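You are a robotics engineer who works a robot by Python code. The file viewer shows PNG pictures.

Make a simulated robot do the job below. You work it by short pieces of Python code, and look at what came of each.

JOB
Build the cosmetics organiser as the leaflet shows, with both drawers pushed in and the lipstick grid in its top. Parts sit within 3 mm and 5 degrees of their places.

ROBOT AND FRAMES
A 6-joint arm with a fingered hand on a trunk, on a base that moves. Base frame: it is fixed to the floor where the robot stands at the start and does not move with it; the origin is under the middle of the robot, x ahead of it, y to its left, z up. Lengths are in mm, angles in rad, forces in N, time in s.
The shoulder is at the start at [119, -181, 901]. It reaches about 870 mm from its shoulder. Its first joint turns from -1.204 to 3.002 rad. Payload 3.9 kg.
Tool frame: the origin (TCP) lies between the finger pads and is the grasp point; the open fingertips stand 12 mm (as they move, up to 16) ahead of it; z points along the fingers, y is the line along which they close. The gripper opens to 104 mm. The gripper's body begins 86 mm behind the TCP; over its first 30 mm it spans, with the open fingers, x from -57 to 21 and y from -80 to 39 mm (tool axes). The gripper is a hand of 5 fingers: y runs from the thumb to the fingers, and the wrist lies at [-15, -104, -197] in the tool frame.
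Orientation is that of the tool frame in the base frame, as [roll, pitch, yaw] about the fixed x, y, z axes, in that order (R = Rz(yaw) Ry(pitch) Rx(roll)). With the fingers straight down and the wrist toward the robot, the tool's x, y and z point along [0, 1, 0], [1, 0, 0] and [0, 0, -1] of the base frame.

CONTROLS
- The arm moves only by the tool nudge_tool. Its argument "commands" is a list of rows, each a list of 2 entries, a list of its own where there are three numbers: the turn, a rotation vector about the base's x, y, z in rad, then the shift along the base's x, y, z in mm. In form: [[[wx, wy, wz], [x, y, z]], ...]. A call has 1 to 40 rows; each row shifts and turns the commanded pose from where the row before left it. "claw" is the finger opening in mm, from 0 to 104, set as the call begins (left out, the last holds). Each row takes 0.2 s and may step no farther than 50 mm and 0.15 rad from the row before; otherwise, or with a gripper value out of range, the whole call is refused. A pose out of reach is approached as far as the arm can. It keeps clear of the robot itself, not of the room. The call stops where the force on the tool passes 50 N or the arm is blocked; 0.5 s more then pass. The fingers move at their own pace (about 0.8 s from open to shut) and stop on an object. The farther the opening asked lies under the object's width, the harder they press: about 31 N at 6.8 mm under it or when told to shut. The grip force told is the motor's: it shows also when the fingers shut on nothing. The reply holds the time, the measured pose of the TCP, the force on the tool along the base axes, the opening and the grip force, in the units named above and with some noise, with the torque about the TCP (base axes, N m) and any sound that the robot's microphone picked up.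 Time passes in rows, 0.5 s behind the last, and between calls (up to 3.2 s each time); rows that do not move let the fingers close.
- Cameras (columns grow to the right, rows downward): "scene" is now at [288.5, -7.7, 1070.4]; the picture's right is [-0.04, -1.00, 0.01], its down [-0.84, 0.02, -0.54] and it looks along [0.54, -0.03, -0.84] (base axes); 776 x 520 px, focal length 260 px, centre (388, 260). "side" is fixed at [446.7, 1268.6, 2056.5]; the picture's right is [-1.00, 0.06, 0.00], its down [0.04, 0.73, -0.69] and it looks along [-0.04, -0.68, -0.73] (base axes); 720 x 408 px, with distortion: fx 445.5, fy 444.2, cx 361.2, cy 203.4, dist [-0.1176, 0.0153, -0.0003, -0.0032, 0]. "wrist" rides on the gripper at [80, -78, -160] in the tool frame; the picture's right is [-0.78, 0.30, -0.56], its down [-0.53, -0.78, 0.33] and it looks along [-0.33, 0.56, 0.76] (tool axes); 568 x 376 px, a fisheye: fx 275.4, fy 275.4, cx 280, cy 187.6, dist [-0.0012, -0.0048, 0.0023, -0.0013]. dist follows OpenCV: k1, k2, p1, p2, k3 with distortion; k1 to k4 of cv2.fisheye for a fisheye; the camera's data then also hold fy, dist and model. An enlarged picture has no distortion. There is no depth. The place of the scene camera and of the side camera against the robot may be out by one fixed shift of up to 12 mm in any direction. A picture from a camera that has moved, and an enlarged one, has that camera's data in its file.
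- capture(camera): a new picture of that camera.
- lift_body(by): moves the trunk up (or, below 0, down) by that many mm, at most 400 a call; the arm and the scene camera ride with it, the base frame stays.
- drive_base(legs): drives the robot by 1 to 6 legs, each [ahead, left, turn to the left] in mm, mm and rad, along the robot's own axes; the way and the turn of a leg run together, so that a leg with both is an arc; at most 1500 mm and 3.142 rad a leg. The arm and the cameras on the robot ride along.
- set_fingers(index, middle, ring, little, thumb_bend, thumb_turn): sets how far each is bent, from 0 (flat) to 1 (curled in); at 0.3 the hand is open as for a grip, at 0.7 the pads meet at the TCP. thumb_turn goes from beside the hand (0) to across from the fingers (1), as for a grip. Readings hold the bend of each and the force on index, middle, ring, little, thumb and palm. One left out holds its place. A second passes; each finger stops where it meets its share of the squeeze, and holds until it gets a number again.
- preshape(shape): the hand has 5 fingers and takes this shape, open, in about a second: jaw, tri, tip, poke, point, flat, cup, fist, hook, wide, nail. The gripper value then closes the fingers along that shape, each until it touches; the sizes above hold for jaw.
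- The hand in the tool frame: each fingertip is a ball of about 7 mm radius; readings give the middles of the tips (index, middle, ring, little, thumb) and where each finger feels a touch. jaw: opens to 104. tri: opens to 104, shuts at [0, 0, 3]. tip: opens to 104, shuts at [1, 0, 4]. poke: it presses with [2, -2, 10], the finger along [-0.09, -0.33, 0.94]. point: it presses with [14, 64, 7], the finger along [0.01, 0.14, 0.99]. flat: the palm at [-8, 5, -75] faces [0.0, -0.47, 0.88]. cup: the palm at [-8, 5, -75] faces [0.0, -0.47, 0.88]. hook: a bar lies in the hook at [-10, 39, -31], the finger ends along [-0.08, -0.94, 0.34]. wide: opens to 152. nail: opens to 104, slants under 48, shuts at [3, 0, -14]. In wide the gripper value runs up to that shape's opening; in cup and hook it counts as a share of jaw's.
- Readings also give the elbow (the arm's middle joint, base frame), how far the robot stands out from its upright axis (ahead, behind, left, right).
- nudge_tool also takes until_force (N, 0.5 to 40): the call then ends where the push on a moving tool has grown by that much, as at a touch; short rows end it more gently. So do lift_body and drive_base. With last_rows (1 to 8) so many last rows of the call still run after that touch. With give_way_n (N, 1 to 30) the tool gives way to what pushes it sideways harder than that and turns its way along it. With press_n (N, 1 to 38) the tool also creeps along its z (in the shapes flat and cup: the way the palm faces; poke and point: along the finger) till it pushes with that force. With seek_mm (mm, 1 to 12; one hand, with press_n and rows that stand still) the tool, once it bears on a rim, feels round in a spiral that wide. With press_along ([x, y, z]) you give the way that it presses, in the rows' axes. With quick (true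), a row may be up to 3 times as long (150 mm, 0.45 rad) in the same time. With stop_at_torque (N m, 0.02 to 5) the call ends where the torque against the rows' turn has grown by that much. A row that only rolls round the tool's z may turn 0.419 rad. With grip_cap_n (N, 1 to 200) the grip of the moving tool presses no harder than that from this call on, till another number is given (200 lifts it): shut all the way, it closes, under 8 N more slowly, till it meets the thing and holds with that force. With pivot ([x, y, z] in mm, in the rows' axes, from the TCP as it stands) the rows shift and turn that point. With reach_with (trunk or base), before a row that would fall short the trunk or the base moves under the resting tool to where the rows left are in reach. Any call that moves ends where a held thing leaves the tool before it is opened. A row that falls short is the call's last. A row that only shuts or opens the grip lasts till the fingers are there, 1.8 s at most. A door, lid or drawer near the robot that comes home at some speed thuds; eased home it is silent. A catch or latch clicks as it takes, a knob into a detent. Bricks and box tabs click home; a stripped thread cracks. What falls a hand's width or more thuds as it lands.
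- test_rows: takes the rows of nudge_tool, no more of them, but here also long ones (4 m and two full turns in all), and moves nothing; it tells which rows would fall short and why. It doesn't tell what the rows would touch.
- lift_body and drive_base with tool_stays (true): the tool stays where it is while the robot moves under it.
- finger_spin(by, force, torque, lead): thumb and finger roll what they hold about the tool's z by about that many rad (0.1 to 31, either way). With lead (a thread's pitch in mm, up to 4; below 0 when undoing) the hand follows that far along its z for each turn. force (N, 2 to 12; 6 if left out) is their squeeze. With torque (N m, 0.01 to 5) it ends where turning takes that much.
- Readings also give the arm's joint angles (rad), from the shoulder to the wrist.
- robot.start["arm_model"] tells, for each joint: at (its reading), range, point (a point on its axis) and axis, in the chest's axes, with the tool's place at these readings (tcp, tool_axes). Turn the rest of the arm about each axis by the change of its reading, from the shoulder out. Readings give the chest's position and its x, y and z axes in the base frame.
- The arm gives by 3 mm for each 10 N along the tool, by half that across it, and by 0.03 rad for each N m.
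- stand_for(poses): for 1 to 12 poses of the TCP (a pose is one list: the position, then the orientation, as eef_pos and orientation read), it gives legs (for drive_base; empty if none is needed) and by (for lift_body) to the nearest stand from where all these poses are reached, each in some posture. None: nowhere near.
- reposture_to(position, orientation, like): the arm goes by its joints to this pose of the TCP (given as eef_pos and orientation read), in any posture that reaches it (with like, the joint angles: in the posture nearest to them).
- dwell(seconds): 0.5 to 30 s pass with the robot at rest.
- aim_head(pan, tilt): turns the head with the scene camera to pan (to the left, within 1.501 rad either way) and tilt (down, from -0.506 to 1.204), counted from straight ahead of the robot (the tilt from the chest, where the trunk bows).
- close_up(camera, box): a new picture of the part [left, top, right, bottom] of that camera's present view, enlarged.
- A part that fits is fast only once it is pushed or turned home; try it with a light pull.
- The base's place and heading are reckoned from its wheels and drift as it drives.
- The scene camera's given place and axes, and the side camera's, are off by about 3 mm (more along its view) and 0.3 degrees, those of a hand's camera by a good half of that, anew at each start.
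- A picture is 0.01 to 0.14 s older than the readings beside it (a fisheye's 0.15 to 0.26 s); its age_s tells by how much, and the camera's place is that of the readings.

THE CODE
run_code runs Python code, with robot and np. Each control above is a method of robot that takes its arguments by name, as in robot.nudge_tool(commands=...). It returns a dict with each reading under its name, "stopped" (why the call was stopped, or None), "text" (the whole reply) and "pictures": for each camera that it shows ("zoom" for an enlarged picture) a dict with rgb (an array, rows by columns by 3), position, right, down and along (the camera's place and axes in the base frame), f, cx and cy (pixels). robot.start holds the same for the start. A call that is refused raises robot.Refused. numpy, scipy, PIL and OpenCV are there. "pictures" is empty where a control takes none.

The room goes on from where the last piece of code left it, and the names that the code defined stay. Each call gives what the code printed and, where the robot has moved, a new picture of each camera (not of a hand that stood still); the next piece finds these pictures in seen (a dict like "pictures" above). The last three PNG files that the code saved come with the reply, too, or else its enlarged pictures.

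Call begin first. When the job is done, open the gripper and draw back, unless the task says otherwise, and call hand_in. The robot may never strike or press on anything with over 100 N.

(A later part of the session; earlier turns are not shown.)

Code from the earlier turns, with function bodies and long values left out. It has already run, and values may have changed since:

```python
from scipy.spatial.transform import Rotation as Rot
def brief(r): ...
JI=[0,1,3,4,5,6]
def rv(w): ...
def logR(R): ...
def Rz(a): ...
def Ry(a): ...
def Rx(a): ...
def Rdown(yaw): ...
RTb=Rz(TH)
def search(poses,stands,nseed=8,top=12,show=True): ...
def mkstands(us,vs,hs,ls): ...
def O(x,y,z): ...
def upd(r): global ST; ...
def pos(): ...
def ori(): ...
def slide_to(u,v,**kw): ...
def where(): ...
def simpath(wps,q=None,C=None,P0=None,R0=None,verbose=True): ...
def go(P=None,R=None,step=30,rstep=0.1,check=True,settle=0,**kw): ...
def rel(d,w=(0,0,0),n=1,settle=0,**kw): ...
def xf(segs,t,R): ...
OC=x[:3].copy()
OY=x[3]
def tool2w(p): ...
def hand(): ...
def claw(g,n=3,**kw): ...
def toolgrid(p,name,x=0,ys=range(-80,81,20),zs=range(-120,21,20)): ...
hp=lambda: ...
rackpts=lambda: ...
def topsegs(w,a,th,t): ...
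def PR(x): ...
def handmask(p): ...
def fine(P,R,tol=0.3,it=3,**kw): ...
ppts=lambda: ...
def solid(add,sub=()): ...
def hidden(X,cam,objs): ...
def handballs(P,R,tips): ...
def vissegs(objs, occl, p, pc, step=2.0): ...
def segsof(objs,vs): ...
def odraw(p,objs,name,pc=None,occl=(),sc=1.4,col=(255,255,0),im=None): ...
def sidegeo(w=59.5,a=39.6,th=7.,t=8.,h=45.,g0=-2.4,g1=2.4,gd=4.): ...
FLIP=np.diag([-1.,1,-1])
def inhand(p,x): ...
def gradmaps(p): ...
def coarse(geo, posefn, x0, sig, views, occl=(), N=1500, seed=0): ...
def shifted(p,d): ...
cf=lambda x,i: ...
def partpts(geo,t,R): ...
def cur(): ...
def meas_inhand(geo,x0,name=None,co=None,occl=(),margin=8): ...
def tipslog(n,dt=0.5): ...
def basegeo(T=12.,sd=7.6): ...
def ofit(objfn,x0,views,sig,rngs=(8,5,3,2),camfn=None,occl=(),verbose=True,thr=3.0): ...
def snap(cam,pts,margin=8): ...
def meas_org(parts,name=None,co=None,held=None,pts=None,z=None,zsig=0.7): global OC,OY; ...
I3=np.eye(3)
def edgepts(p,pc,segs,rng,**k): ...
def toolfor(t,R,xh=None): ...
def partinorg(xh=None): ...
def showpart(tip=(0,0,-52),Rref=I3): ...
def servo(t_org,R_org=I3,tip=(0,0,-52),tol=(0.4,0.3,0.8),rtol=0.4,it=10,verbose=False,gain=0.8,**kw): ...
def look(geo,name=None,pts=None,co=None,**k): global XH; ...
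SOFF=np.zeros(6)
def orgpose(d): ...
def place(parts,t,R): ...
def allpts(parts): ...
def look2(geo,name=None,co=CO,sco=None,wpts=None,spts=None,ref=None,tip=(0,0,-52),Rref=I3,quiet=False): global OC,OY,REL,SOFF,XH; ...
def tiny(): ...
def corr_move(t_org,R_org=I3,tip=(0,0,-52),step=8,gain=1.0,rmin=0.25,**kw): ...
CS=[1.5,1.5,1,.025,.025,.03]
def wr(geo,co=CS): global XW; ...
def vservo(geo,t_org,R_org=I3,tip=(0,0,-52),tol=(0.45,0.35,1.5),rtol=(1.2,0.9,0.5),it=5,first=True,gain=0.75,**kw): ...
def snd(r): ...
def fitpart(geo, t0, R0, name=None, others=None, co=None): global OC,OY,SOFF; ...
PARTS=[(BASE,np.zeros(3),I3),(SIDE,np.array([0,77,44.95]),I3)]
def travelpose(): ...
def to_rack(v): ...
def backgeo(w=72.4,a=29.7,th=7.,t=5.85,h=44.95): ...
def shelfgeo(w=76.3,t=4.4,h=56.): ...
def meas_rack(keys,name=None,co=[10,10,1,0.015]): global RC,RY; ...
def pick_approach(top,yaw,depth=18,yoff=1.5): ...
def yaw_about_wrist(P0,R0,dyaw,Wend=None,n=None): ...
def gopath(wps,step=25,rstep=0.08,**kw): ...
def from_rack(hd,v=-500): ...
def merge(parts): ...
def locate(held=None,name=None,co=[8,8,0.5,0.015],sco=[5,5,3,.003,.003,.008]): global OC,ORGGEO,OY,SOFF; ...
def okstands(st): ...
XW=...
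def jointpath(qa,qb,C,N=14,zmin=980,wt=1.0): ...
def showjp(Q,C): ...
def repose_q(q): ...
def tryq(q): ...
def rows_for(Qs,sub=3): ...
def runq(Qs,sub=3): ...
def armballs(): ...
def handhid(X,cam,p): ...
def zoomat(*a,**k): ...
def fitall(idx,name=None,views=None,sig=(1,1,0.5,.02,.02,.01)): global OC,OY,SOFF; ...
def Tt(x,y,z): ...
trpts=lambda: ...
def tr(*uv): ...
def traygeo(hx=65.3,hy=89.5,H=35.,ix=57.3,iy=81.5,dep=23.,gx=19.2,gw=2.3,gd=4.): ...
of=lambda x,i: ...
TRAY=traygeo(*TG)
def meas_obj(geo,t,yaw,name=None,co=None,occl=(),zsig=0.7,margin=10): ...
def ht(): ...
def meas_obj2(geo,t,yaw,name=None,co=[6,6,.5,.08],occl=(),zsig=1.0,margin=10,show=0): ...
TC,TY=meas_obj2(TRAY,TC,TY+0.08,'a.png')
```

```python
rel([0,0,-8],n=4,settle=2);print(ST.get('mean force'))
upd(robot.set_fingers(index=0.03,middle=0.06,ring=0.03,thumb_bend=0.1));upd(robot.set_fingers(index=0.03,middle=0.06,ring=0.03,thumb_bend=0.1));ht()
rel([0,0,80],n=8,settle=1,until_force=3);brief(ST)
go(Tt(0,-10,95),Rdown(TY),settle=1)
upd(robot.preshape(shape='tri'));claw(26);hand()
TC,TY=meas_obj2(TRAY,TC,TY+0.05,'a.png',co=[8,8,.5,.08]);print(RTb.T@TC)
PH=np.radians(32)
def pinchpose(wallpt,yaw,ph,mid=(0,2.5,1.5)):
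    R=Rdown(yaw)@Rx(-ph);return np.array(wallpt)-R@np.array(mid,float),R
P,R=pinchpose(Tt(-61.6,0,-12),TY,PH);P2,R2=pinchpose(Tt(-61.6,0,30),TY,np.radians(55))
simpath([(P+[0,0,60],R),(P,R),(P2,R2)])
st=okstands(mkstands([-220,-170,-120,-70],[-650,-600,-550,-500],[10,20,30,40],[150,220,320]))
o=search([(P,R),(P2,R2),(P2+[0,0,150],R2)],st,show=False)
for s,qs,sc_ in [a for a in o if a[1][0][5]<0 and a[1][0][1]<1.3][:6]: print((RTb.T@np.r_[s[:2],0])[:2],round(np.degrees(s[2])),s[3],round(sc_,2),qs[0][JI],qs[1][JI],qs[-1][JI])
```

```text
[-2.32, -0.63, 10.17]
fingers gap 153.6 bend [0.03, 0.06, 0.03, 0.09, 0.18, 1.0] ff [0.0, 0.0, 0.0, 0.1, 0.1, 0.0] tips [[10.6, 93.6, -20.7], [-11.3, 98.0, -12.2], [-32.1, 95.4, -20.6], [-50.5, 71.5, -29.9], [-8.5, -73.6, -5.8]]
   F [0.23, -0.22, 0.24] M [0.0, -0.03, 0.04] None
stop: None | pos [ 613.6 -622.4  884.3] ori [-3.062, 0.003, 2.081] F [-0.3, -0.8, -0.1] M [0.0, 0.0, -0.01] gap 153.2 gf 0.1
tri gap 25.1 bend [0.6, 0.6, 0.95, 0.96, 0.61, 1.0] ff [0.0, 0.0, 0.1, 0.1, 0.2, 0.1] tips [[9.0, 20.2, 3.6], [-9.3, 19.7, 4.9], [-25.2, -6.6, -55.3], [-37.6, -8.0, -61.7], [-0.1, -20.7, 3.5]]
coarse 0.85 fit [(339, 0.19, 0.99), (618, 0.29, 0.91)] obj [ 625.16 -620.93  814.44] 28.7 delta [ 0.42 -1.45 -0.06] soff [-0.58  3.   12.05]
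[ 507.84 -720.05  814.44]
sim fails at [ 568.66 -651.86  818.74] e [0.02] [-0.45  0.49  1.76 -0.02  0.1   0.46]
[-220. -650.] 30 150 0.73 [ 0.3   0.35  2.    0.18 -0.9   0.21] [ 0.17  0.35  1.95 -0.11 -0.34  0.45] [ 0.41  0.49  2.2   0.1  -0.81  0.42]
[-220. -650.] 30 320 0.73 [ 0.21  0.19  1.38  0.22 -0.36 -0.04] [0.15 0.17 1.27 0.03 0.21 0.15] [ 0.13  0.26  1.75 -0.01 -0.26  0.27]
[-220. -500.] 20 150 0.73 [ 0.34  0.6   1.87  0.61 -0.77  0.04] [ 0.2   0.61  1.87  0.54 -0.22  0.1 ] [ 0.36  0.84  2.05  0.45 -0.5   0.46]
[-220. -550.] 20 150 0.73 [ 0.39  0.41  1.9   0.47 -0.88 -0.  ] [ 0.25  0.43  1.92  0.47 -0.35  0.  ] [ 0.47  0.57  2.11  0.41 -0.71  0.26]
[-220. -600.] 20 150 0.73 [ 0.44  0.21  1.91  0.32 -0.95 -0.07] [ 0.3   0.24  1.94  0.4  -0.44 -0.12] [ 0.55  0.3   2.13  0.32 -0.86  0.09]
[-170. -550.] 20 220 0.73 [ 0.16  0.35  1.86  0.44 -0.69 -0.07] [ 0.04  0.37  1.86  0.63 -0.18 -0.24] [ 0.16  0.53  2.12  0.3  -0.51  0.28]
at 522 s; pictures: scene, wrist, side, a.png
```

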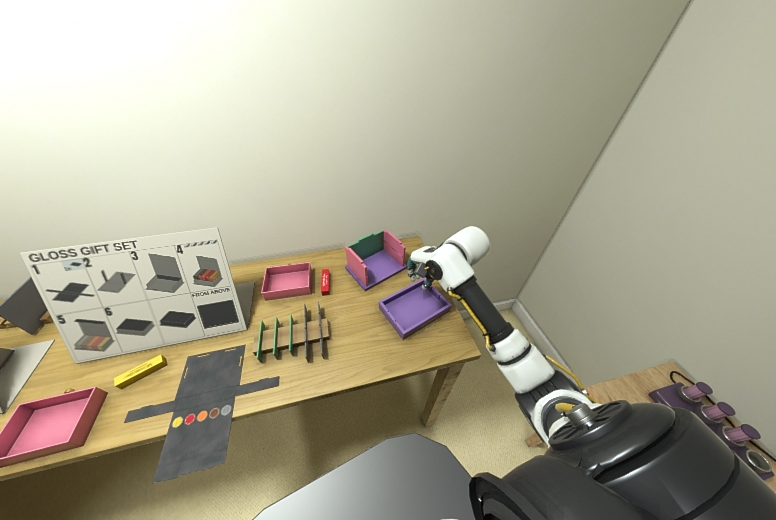

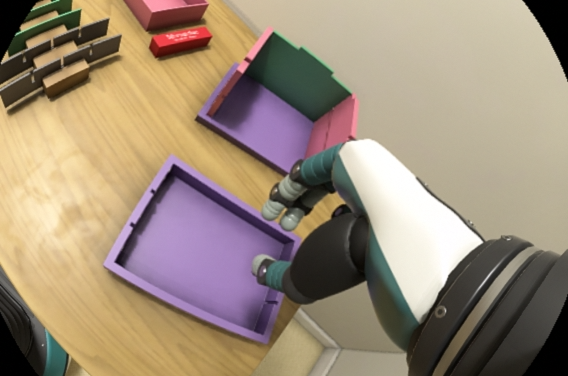

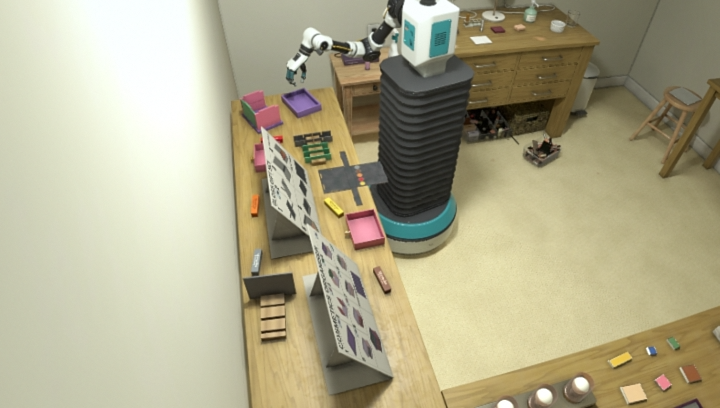

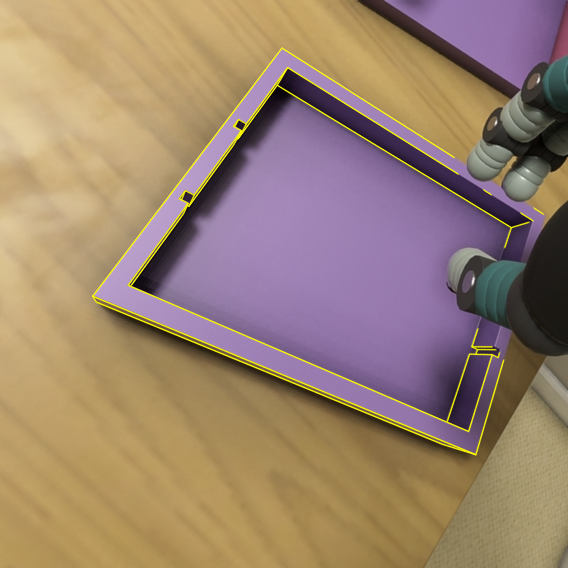

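```python
go(pos()+[0,0,40],Rdown(TY)@Rx(-0.35))
slide_to(-200,-530,tool_stays=True);where()
r=upd(robot.lift_body(by=-150,tool_stays=True));print(r['stopped']);where()
upd(robot.aim_head(pan=-0.45,tilt=0.45))
P,R=pinchpose(Tt(-61.6,0,-12),TY,PH)
go(P+[0,0,70],R,settle=2);where()
TC,TY=meas_obj2(TRAY,TC,TY,'a.png',co=[7,7,.5,.03],show=1);print(RTb.T@TC)
```

```text
robot uv [-203.2  -533.32] hd 21.7 lift 319.0 q [ 0.59  0.31  1.43  0.46 -1.01 -0.19] tcp uv [ 513.71 -726.14  948.7 ] elbow uv [  62.4  -766.18 1012.9 ]
None
robot uv [-203.   -533.35] hd 21.7 lift 169.0 q [ 0.86  0.41  1.74  0.5  -1.42 -0.02] tcp uv [ 514.03 -725.48  950.3 ] elbow uv [ 126.06 -787.55  891.6 ]
robot uv [-203.   -533.35] hd 21.7 lift 169.0 q [ 0.31  0.62  2.04  0.51 -0.91  0.2 ] tcp uv [ 444.6  -741.47  872.9 ] elbow uv [  -4.55 -875.82  843.6 ]
coarse 0.84 fit [(364, 0.25, 0.94), (478, 0.26, 0.95)] obj [ 625.77 -621.42  813.29] 28.57 delta [ 0.61 -0.49 -1.16] soff [-2.42  2.32 13.71]
[ 508.35 -720.64  813.29]
at 535 s; pictures: scene, wrist, side, a.png
```

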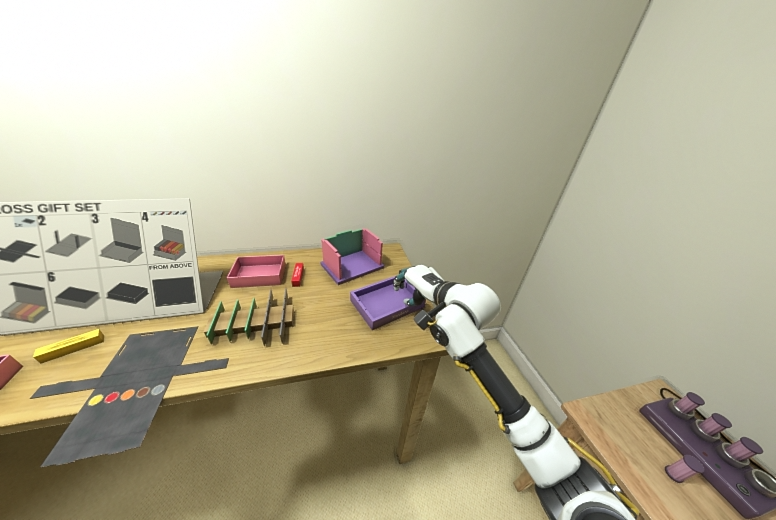

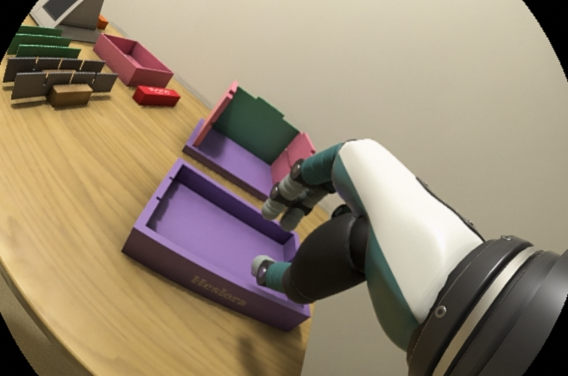

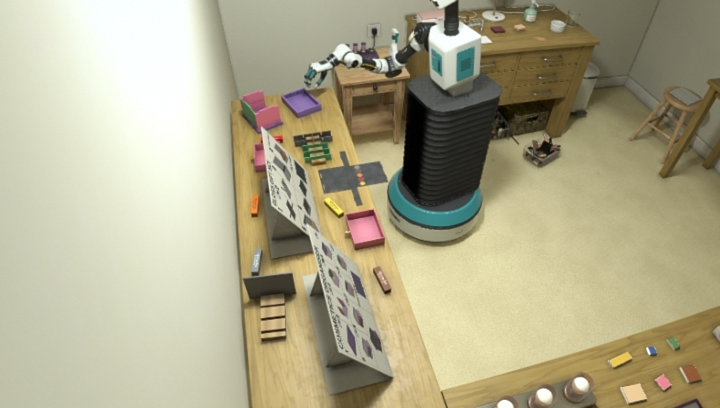

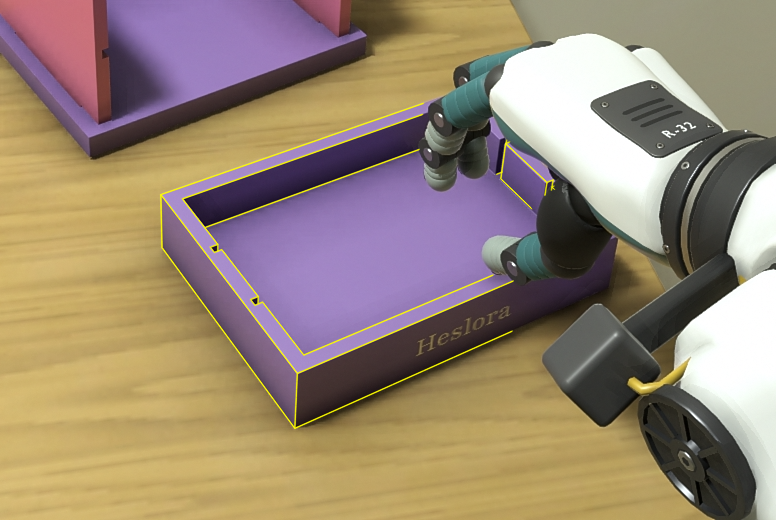

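```python
upd(robot.set_fingers(index=0.57,middle=0.57,thumb_bend=0.64,thumb_turn=1.0));hand()
TC[2]=814
P,R=pinchpose(Tt(-62.5,0,-13),TY,PH)
go(P+[0,0,35],R,settle=1);go(P,R,step=5,until_force=3,settle=2);brief(ST);ht()
upd(robot.set_fingers(index=0.85,middle=0.85,thumb_bend=0.85,thumb_turn=1.0));upd(robot.dwell(seconds=0.5));ht()
z=zoomat('side',[tool2w([0,y,z]) for y in(-60,100) for z in(-100,60)],name='a.png')
```

```text
fingers gap 26.5 bend [0.56, 0.56, 0.95, 0.96, 0.64, 1.0] ff [0.0, 0.0, 0.1, 0.0, 0.0, 0.0] tips [[6.1, 24.7, 3.5], [-10.6, 24.2, 3.8], [-25.2, -6.6, -55.3], [-37.6, -8.0, -61.7], [-1.4, -16.0, 4.0]]
stop: None | pos [ 570.1 -651.7  801.1] ori [2.579, 0.001, 2.071] F [1.0, -0.5, 0.5] M [-0.02, 0.02, 0.0] gap 26.5 gf 0.1
fingers gap 26.5 bend [0.56, 0.56, 0.95, 0.96, 0.64, 1.0] ff [0.0, 0.0, 0.0, 0.0, 0.1, 0.1] tips [[6.1, 24.7, 3.5], [-10.6, 24.2, 3.8], [-25.2, -6.6, -55.3], [-37.6, -8.0, -61.7], [-1.4, -16.0, 4.0]]
   F [0.21, -0.01, 0.04] M [-0.02, 0.02, 0.0] None
fingers gap 3.0 bend [0.6, 0.61, 0.95, 0.96, 0.7, 1.0] ff [14.8, 12.8, 0.0, 0.0, 27.6, 0.1] tips [[9.3, 20.0, 3.8], [-9.5, 20.1, 2.9], [-25.2, -6.6, -55.3], [-37.6, -8.0, -61.7], [4.0, 5.6, -4.3]]
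   F [0.0, -0.26, -0.48] M [-0.1, 0.12, 0.04] [[8.5, 17.8, -1.1], [-10.0, 16.3, 0.6], None, None, [0.7, 6.7, 2.1]]
at 541 s; pictures: scene, wrist, side, a.png
```

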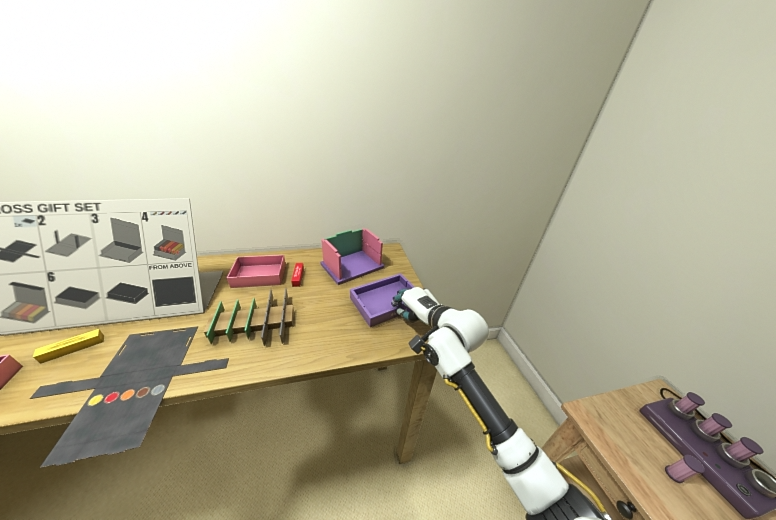

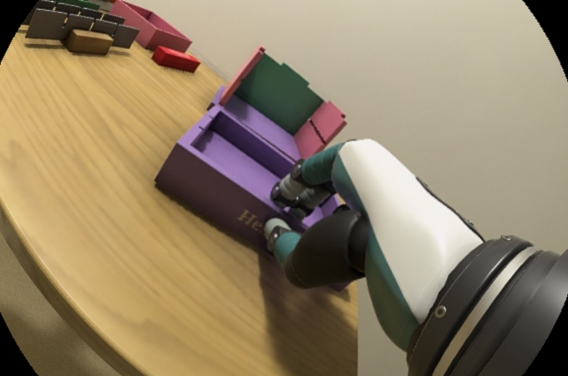

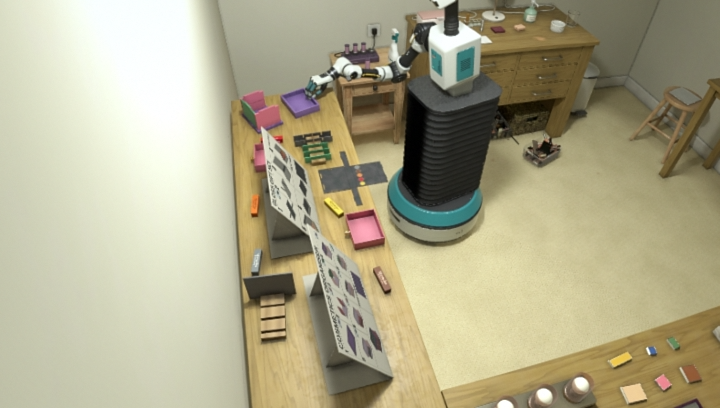

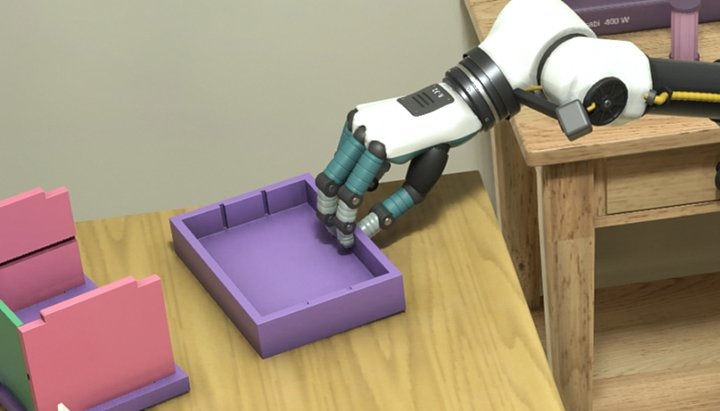

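```python
upd(robot.set_fingers(index=0.53,middle=0.53,thumb_bend=0.7,thumb_turn=1.0));upd(robot.dwell(seconds=0.5));ht()
TC,TY=meas_obj2(TRAY,TC+Rz(TY)@[6,0,0],TY,co=[3,3,.3,.03],zsig=0.5)
def tipsin(t,yaw): return (pos()+np.array(ST['fingertips'])@ori().T-t)@Rz(yaw)
print(tipsin(TC,TY)[[0,1,4]]);tiny()
```

```text
fingers gap 23.3 bend [0.53, 0.53, 0.95, 0.96, 0.72, 1.0] ff [0.0, 0.0, 0.1, 0.0, 0.0, 0.0] tips [[6.2, 28.7, 3.9], [-11.0, 29.3, 3.9], [-25.2, -6.6, -55.3], [-37.6, -8.0, -61.7], [0.3, -7.2, 2.8]]
   F [-0.35, -0.17, 0.39] M [0.02, 0.01, -0.02] None
coarse 0.74 fit [(332, 0.27, 0.88), (512, 0.3, 0.96)] obj [ 634.3  -618.    812.49] 26.8 delta [ 3.26  0.55 -1.51] soff [-1.27  1.88 13.63]
[[-47.53   4.58  -0.23]
 [-46.62 -12.6    0.1 ]
 [-78.5   -2.07 -18.16]]
at 543 s; pictures: scene, wrist, side, t.png
```

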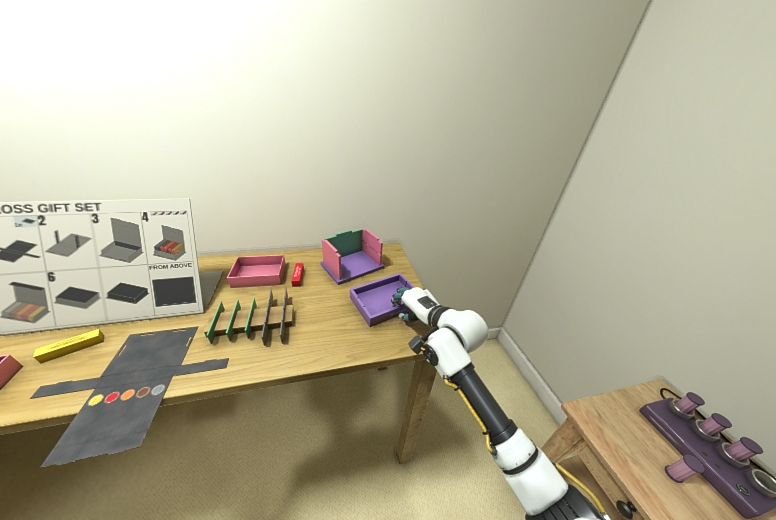

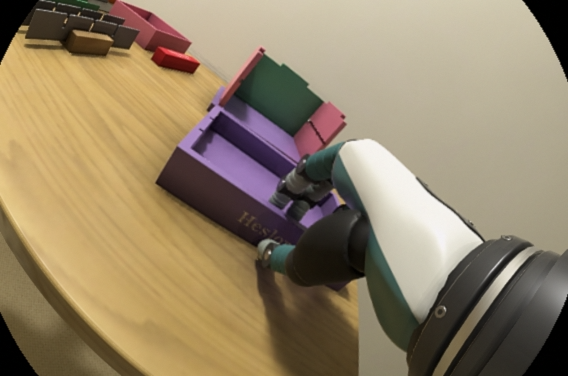

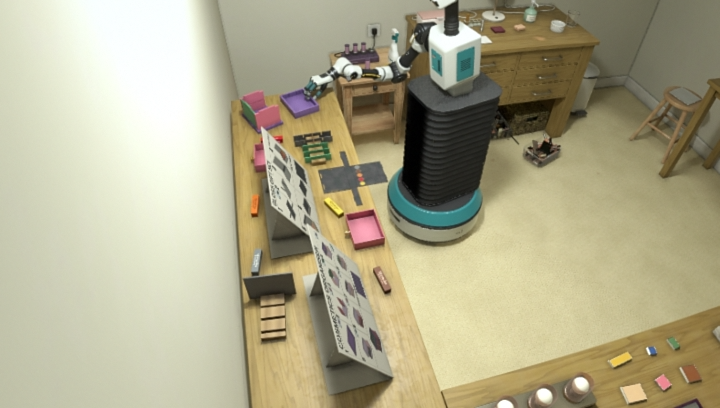

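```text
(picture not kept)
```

```python
upd(robot.set_fingers(thumb_bend=0.745,thumb_turn=1.0));print(tipsin(TC,TY)[[0,1,4]])
rel(Rz(TY)@np.array([0,2.5,0]),[0,0,TY-np.radians(28.6)],n=2,settle=1)
rel([0,0,-10.5],n=5,until_force=3,settle=2);print(ST['stopped'],tipsin(TC,TY)[[0,1,4]])
upd(robot.set_fingers(index=0.85,middle=0.85,thumb_bend=0.88,thumb_turn=1.0));upd(robot.dwell(seconds=0.5));ht();print(tipsin(TC,TY)[[0,1,4]])
for k in range(3):
    rel([0,0,4],n=2,settle=3);print(pos()[2],ST['stopped'],np.array(ST['finger forces'])[[0,1,4]],ST.get('mean force'),Rz(-TY)@ST['moment'],ST.get('touch'))
z=zoomat('side',[tool2w([0,y,z]) for y in(-60,100) for z in(-100,90)],name='a.png')
```

```text
[[-47.49   4.45  -0.23]
 [-46.57 -12.74   0.1 ]
 [-74.98  -0.21 -12.46]]
None [[-48.79   6.99 -10.56]
 [-48.36 -10.22 -10.28]
 [-76.38   3.14 -22.85]]
fingers gap 3.7 bend [0.56, 0.56, 0.95, 0.96, 0.74, 1.0] ff [15.2, 14.5, 0.1, 0.0, 27.3, 0.0] tips [[10.5, 25.3, 4.5], [-10.0, 24.6, 4.3], [-25.2, -6.6, -55.3], [-37.6, -8.0, -61.7], [5.7, 10.9, -8.8]]
   F [-0.04, -0.72, 0.0] M [-0.04, 0.2, 0.0] [[12.7, 29.4, -12.0], [-10.3, 21.1, 4.1], None, None, [1.7, 13.0, -0.6]]
[[-50.22  11.41 -14.55]
 [-51.02  -9.08 -14.83]
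 [-69.48   6.69 -10.77]]
793.4 None [15.5 14.2 28.4] [-0.14, -0.35, -3.56] [ 0.06  0.23 -0.03] [[12.4, 31.1, -12.0], [-10.5, 21.6, 3.1], None, None, [1.6, 12.5, -1.6]]
797.8 None [15.5 14.3 29.2] [-0.13, -0.05, -3.89] [0.03 0.3  0.02] [[12.1, 29.6, -11.9], [-11.8, 22.1, 1.7], None, None, [2.6, 12.5, -0.7]]
800.9 None [15.9 14.6 29.9] [0.06, 0.07, -4.13] [-0.03  0.37 -0.02] [[12.3, 30.0, -10.1], [-10.3, 22.9, 1.8], None, None, [2.3, 12.7, -1.6]]
at 552 s; pictures: scene, wrist, side, a.png
```

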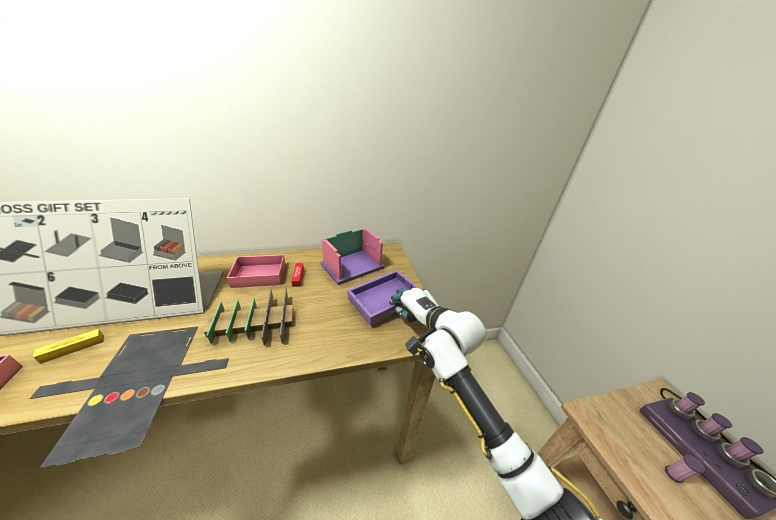

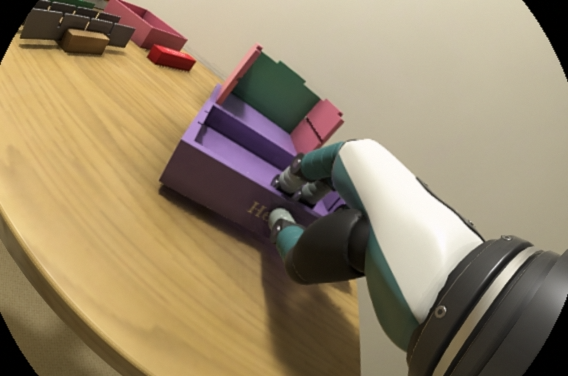

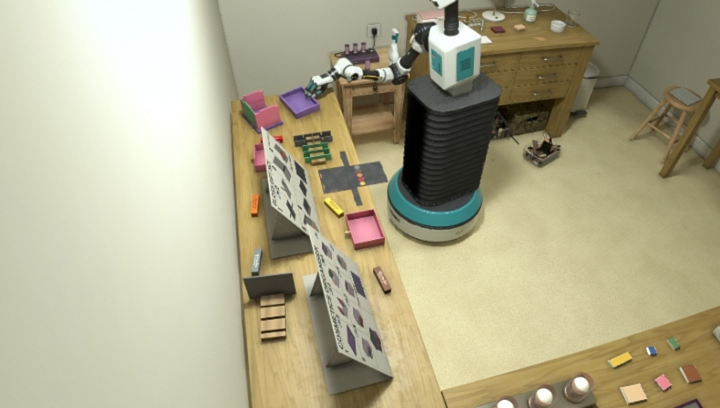

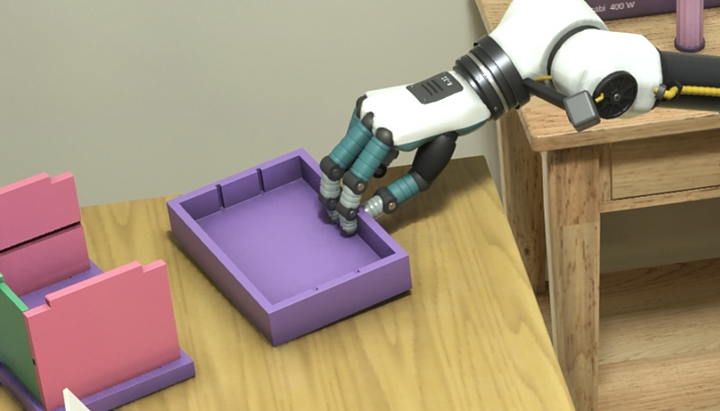

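```python
def xh_from(t,R):
    return np.r_[ori().T@(np.array(t)-pos()),logR(ori().T@R@FLIP.T)]
def wr2(geo,co=CS,name=None):
    global XW
    zw=snap('wrist',partpts(geo,*inhand(cur(),XW)),margin=14);zs=snap('scene',partpts(geo,*inhand(cur(),XW))+SOFF[:3],margin=8)
    pf=lambda x,i:(inhand(zw,x)[0]+i*SOFF[:3],inhand(zw,x)[1])
    x0=XW
    if co is not None: x0,s=coarse(geo,pf,XW,co,[zw,zs],N=1500)
    f=lambda x,i:[(geo,pf(x,i)[0]+i*x[6:9],pf(x,i)[1])]
    x=ofit(f,np.r_[x0,0,0,0],[zw,zs],[3,3,3,.05,.05,.05,2,2,2],rngs=(7,5,3,2),verbose=False);XW=x[:6]
    t,R=inhand(zw,XW);print(ST['clock'],'ih',XW[:3],np.degrees(XW[3:]),'world',t,'ypr',np.degrees(Rot.from_matrix(R).as_euler('ZYX')),ofit.q)
    if name: odraw(zw,f(x,0),name[0]+'.png',sc=1);odraw(zs,f(x,1),name[1]+'.png',sc=1)
    return t,R
rel([0,0,5],n=2,settle=3);print(ST.get('mean force'))
XW=xh_from(TC+[0,0,12],Rz(TY)@Ry(0.05))
wr2(TRAY,[4,4,4,.06,.04,.04],'ab')
for k in range(2):
    upd(robot.dwell(seconds=4));print(ST['mean force']);wr2(TRAY)
```

```text
[-0.03, 0.23, -4.05]
553.2 ih [ 4.24 77.14 20.77] [ 28.67  25.71 -91.44] world [ 635.09 -612.83  828.54] ypr [30.15  2.65 -2.93] [(239, 0.34, 0.76), (537, 0.17, 0.99)]
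[0.03, -0.09, -4.09]
557.2 ih [ 4.23 77.15 20.79] [ 28.68  25.7  -91.43] world [ 635.11 -612.83  828.43] ypr [30.14  2.64 -2.94] [(238, 0.33, 0.76), (537, 0.17, 0.99)]
[-0.15, -0.06, -4.25]
561.2 ih [ 4.22 77.14 20.74] [ 28.68  25.68 -91.43] world [ 635.07 -612.86  828.44] ypr [30.13  2.64 -2.96] [(239, 0.34, 0.77), (537, 0.16, 0.99)]
at 561 s; pictures: scene, wrist, side, a.png, b.png
```

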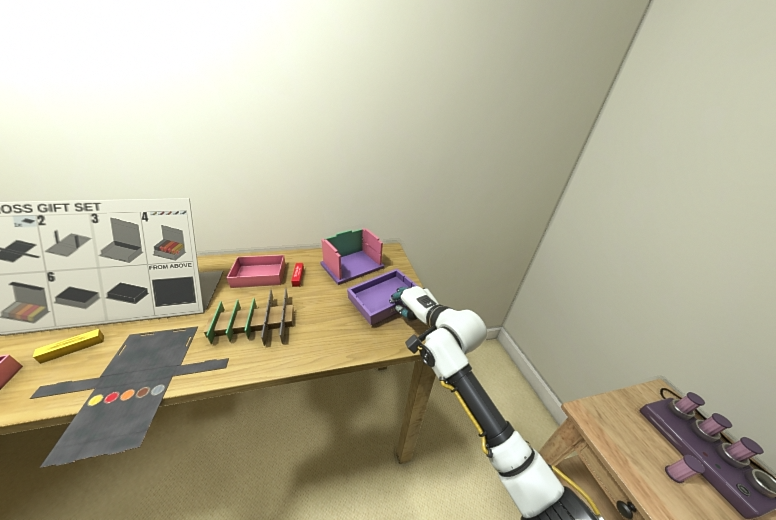

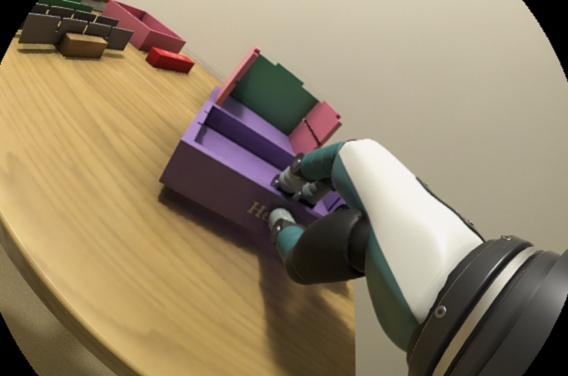

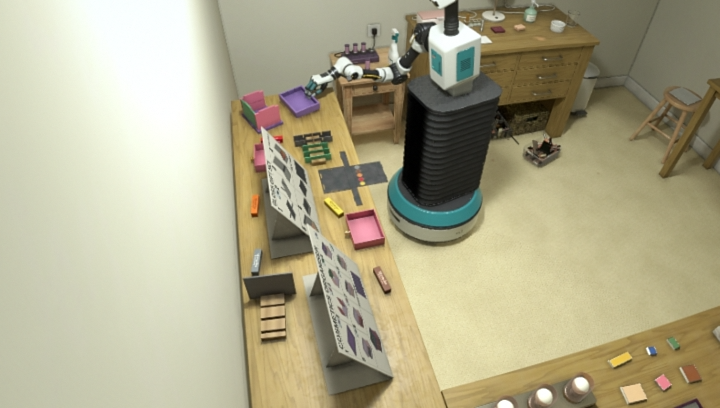

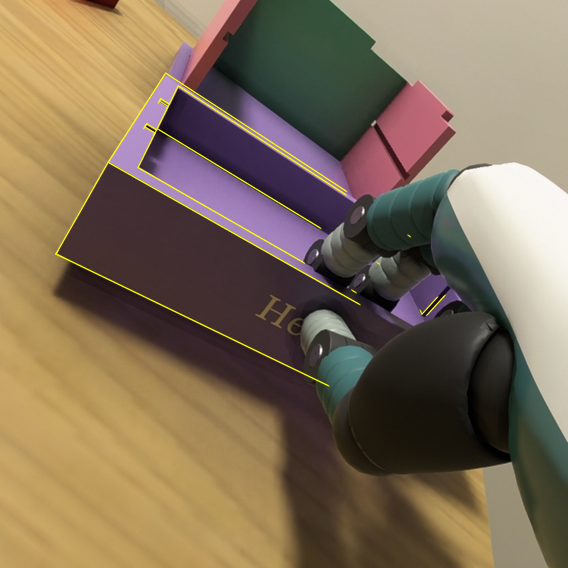

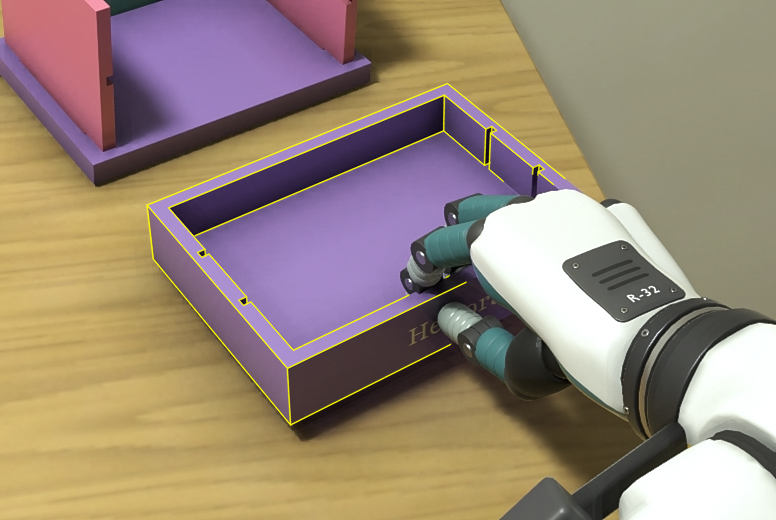

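```python
XH=XW.copy()
P,R=toolfor([635,-613,880],Rz(OY));go(P,R,step=8,rstep=0.02)
P,R=toolfor([635,-613,960],Rz(OY));go(P,R,step=10,settle=2);where();wr2(TRAY)
XH=XW.copy()
st=okstands(mkstands([-130,-90,-50,-10],[-600,-550,-500,-450],[22,30,38,46],[169]))
o=search([toolfor(O(dx,0,z),Rz(OY)) for dx,z in((-100,165),(0,165),(0,124))],st,show=False)
for s,qs,sc_ in [a for a in o if a[1][0][5]<0 and a[1][0][1]<1.3][:8]: print((RTb.T@np.r_[s[:2],0])[:2],round(np.degrees(s[2])),s[3],round(sc_,2),qs[0][JI],qs[-1][JI])
tiny()
```

```text
robot uv [-203.   -533.35] hd 21.7 lift 169.0 q [ 0.38  0.73  2.09  0.58 -0.95  0.33] tcp uv [ 449.44 -742.22  931.3 ] elbow uv [  10.86 -897.83  868.2 ]
565.4 ih [ 4.14 77.52 21.88] [ 29.49  25.52 -91.41] world [ 634.54 -613.59  957.16] ypr [31.99  0.32 -0.63] [(246, 0.37, 0.79), (515, 0.16, 0.99)]
[-130. -450.] 22 169 0.77 [ 0.39  0.88  1.95  0.75 -0.8   0.3 ] [ 0.73  0.48  1.54  0.66 -0.88 -0.1 ]
[-130. -500.] 22 169 0.67 [ 0.49  0.64  1.99  0.59 -0.98  0.24] [ 0.75  0.34  1.57  0.51 -0.92 -0.08]
[ -90. -450.] 22 169 0.65 [ 0.12  1.14  2.07  0.59 -0.58  0.68] [ 0.59  0.54  1.73  0.64 -0.88  0.03]
[-130. -600.] 22 169 0.63 [ 0.62  0.18  2.    0.28 -1.2   0.06] [ 0.8   0.06  1.54  0.23 -0.94 -0.07]
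[-130. -550.] 22 169 0.62 [ 0.56  0.41  2.01  0.44 -1.12  0.15] [ 0.77  0.2   1.56  0.37 -0.94 -0.07]
[-130. -550.] 30 169 0.57 [ 0.3   0.84  2.09  0.44 -0.89  0.57] [ 0.63  0.45  1.68  0.41 -0.89  0.13]
[ -90. -500.] 22 169 0.52 [ 0.33  0.78  2.14  0.56 -0.92  0.42] [ 0.63  0.38  1.75  0.49 -0.96  0.02]
[-130. -600.] 30 169 0.51 [ 0.45  0.52  2.1   0.33 -1.09  0.36] [ 0.69  0.29  1.66  0.27 -0.93  0.1 ]
at 565 s; pictures: scene, wrist, side, t.png
```

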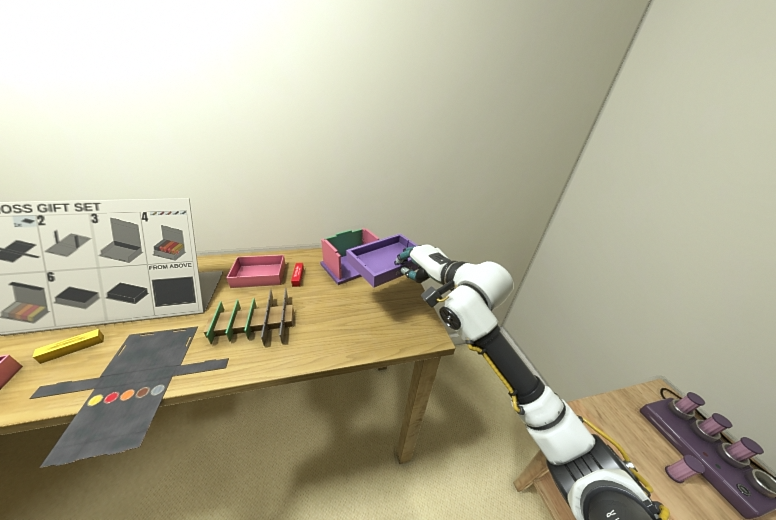

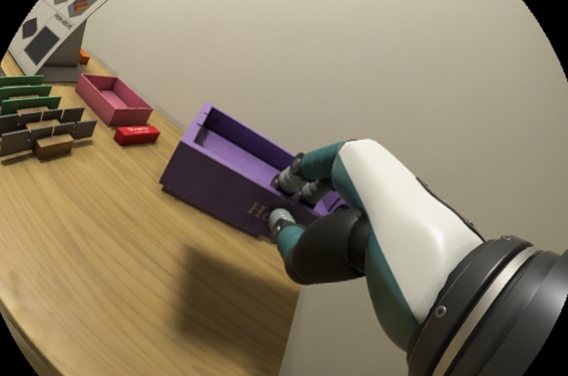

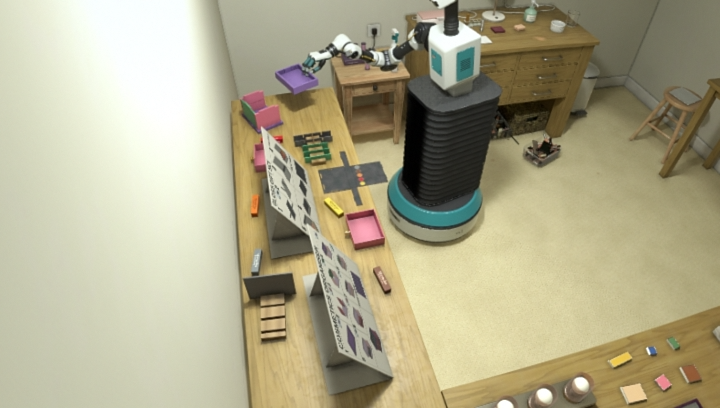

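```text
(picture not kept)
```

```python
slide_to(-110,-480);where()
ORGGEO=merge(PARTS)
OFF={'wrist':np.zeros(6),'scene':SOFF.copy(),'side':np.r_[12,-10,9,0,0,0.]}
def vpose(cam,d=None):
    d=OFF[cam] if d is None else d;return OC+d[:3],rv(d[3:6])@Rz(OY)
def predrel():
    t,R=inhand(cur(),XH);return Rz(-OY)@(t-OC),Rz(-OY)@R
def reloc(cam,geo=None,co=[7,7,3,.003,.003,.012],name=None,N=3000):
    # locate the assembly alone in one camera
    g=merge(PARTS);z=snap(cam,allpts(place(PARTS,*vpose(cam))),margin=10)
    oc=place([(geo,*predrel())],*vpose(cam)) if geo else []
    d,s=coarse(g,lambda x,i:vpose(cam,x),OFF[cam],co,[z],occl=oc,N=N)
    OFF[cam]=ofit(lambda x,i:place(PARTS,*vpose(cam,x)),d,[z],[2,2,2,.004,.004,.01],rngs=(6,4,3,2),occl=oc);print(cam,'coarse %.2f'%s,OFF[cam][:3],np.degrees(OFF[cam][3:]))
    if name: odraw(z,place(PARTS,*vpose(cam)),name,sc=1,occl=oc)
upd(robot.aim_head(pan=-0.45,tilt=0.45))
reloc('scene',TRAY,name='a.png');reloc('side',TRAY,co=[12,12,3,.003,.003,.012],name='b.png')
```

```text
robot uv [-108.9  -478.26] hd 21.5 lift 169.0 q [ 0.38  0.73  2.09  0.57 -0.94  0.33] tcp uv [ 538.51 -689.18  930.8 ] elbow uv [  98.14 -841.63  869.2 ]
fit [(390, 0.32, 0.73)] scene coarse 0.82 [-1.29 -1.98 10.43] [ 0.13 -0.32  0.16]
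fit [(413, 0.26, 0.93)] side coarse 0.82 [ 7.82 10.02  9.59] [-0.01 -0.01  0.77]
at 568 s; pictures: scene, wrist, side, a.png, b.png
```

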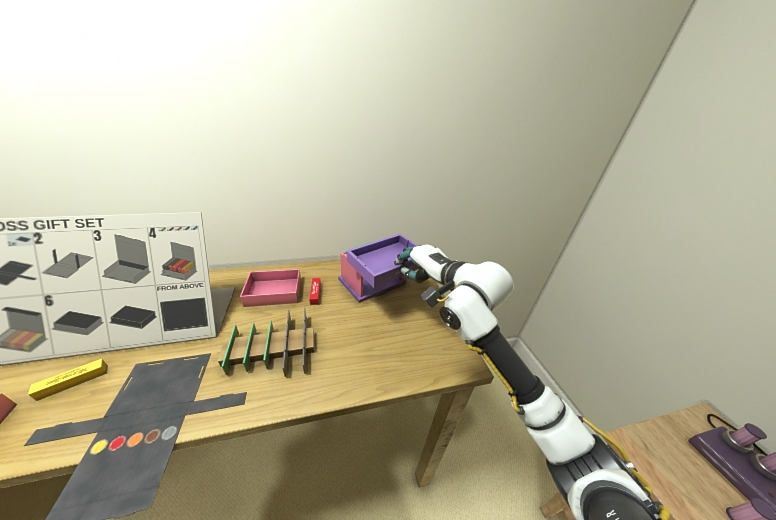

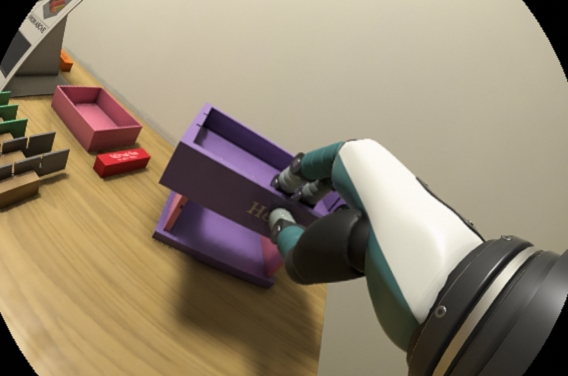

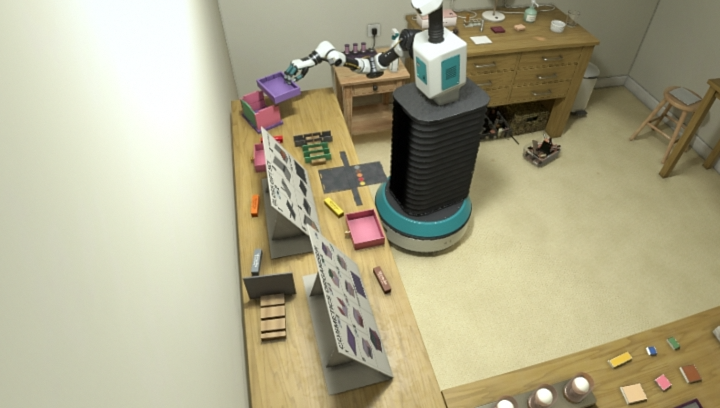

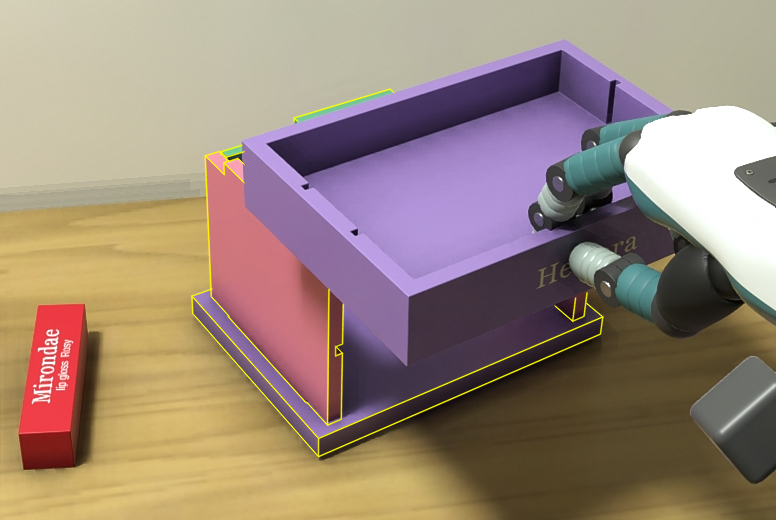

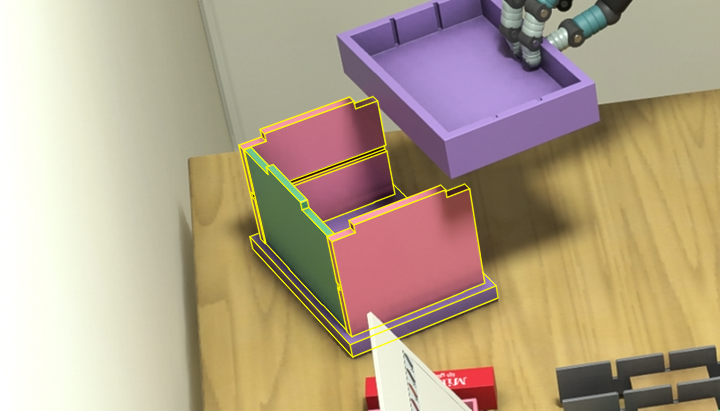

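```python
def look3(geo,name=None,cams=('wrist','scene','side'),tip=(0,0,0),Rref=I3,quiet=False,co=None,rngs=(7,5,3,2,2),sc=1.0,pts=None,rsig=(2,2,2,.02,.02,.02)):
    global XH,OC,OY,REL,SOFF
    t0,R0=predrel();parts=PARTS+[(geo,t0,R0)];P_=allpts(parts) if pts is None else np.array(pts,float)
    vs=[snap(c,xf(P_,*vpose(c)),margin=6 if c=='wrist' else 3) for c in cams]
    for v in vs:
        if v['cam']=='side': v['arm']=(v['arm'][0]+OFF['side'][:3],v['arm'][1]);v['tool']=(v['tool'][0]+OFF['side'][:3],v['tool'][1])
    if 'wrist' in cams:
        t,R=inhand(vs[0],XH);t0,R0=Rz(-OY)@(t-OC),Rz(-OY)@R
    x0=np.r_[np.zeros(6),np.concatenate([OFF[c] for c in cams])]
    def objs(x,i): return place(PARTS+[(geo,t0+x[:3],rv(x[3:6])@R0)],*vpose(cams[i],x[6+6*i:12+6*i]))
    if co is not None:
        # coarse: held part in the outside cameras
        oi=[i for i,c in enumerate(cams) if c!='wrist']
        d,s=coarse(geo,lambda x,k:objs(np.r_[x,x0[6:]],oi[k])[-1][1:],np.zeros(6),co,[vs[i] for i in oi],N=1500,occl=place(PARTS,*vpose(cams[oi[0]])))
        x0[:6]=d
        if 'wrist' in cams:
            dw,s=coarse(merge(PARTS),lambda x,k:vpose('wrist',x),np.r_[-Rz(OY)@d[:3],0,0,0],[2,2,2,.003,.003,.008],[vs[0]],N=1500,occl=[(geo,*inhand(vs[0],XH))])
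            x0[6:12]=dw
    x=ofit(objs,x0,vs,list(rsig)+[2,2,2,.005,.005,.008]*len(cams),rngs=rngs,verbose=not quiet)
    REL=(t0+x[:3],rv(x[3:6])@R0)
    if name:
        for i,c in enumerate(name):
            if c!='-': odraw(vs[i],objs(x,i),c+'.png',sc=sc)
    look3.vs=vs;look3.objs=[objs(x,i) for i in range(len(cams))]
    for i,c in enumerate(cams): OFF[c]=x[6+6*i:12+6*i].copy()
    if 'wrist' in cams:
        d=np.r_[OFF['wrist'][:3],0,0,OFF['wrist'][5]];OC=OC+d[:3];OY=OY+d[5]
        for c in OFF: OFF[c]=OFF[c]-d
        P,Rt=vs[0]['tool']
    else: P,Rt=pos(),ori();d=np.zeros(6)
    SOFF=OFF['scene']
    to,Ro=vpose('wrist');XH=np.r_[Rt.T@(to+Ro@REL[0]-P),logR(Rt.T@Ro@REL[1]@FLIP.T)]
    tp=REL[0]+REL[1]@np.array(tip,float);w=np.degrees(logR(REL[1]@Rref.T))
    if not quiet: print('tip',tp,'rot',w,'sd',ofit.sd[:3],'| ih',XH[:3],np.degrees(XH[3:]),'dorg',d[:3])
    return tp,w
reloc('wrist',TRAY,co=[5,5,1.5,.002,.002,.012])
d=OFF['wrist'].copy();d[3:5]=0;OC=OC+d[:3];OY+=d[5]
for c in OFF: OFF[c]=OFF[c]-d
TB=(0,0,-34.35)
P,R=toolfor(O(0,0,97+25+34.35),Rz(OY));go(P,R,step=8,rstep=0.02,settle=1)
P,R=toolfor(O(0,0,97+12+34.35),Rz(OY));go(P,R,step=5,until_force=2,settle=3);where()
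look3(TRAY,'abc',tip=TB,co=[2.5,2.5,2.5,.01,.01,.01]);
```

```text
fit [(225, 0.33, 0.71)] wrist coarse 0.82 [ 0.79 -5.66 -1.88] [-0.14  0.34 -0.42]
robot uv [-108.9  -478.26] hd 21.5 lift 169.0 q [ 0.69  0.43  1.69  0.55 -0.96 -0.01] tcp uv [ 635.38 -670.72  911.4 ] elbow uv [ 179.1  -744.71  861.1 ]
fit [(502, 0.32, 0.85), (752, 0.26, 0.9), (490, 0.29, 0.9)] tip [ -3.11   0.49 105.47] rot [-0.7   0.71 -0.66] sd [0.21 0.14 0.17] | ih [ 3.89 76.59 22.38] [ 30.58  25.8  -91.29] dorg [-1.25  2.63  1.3 ]
at 573 s; pictures: scene, wrist, side, a.png, b.png, c.png
```

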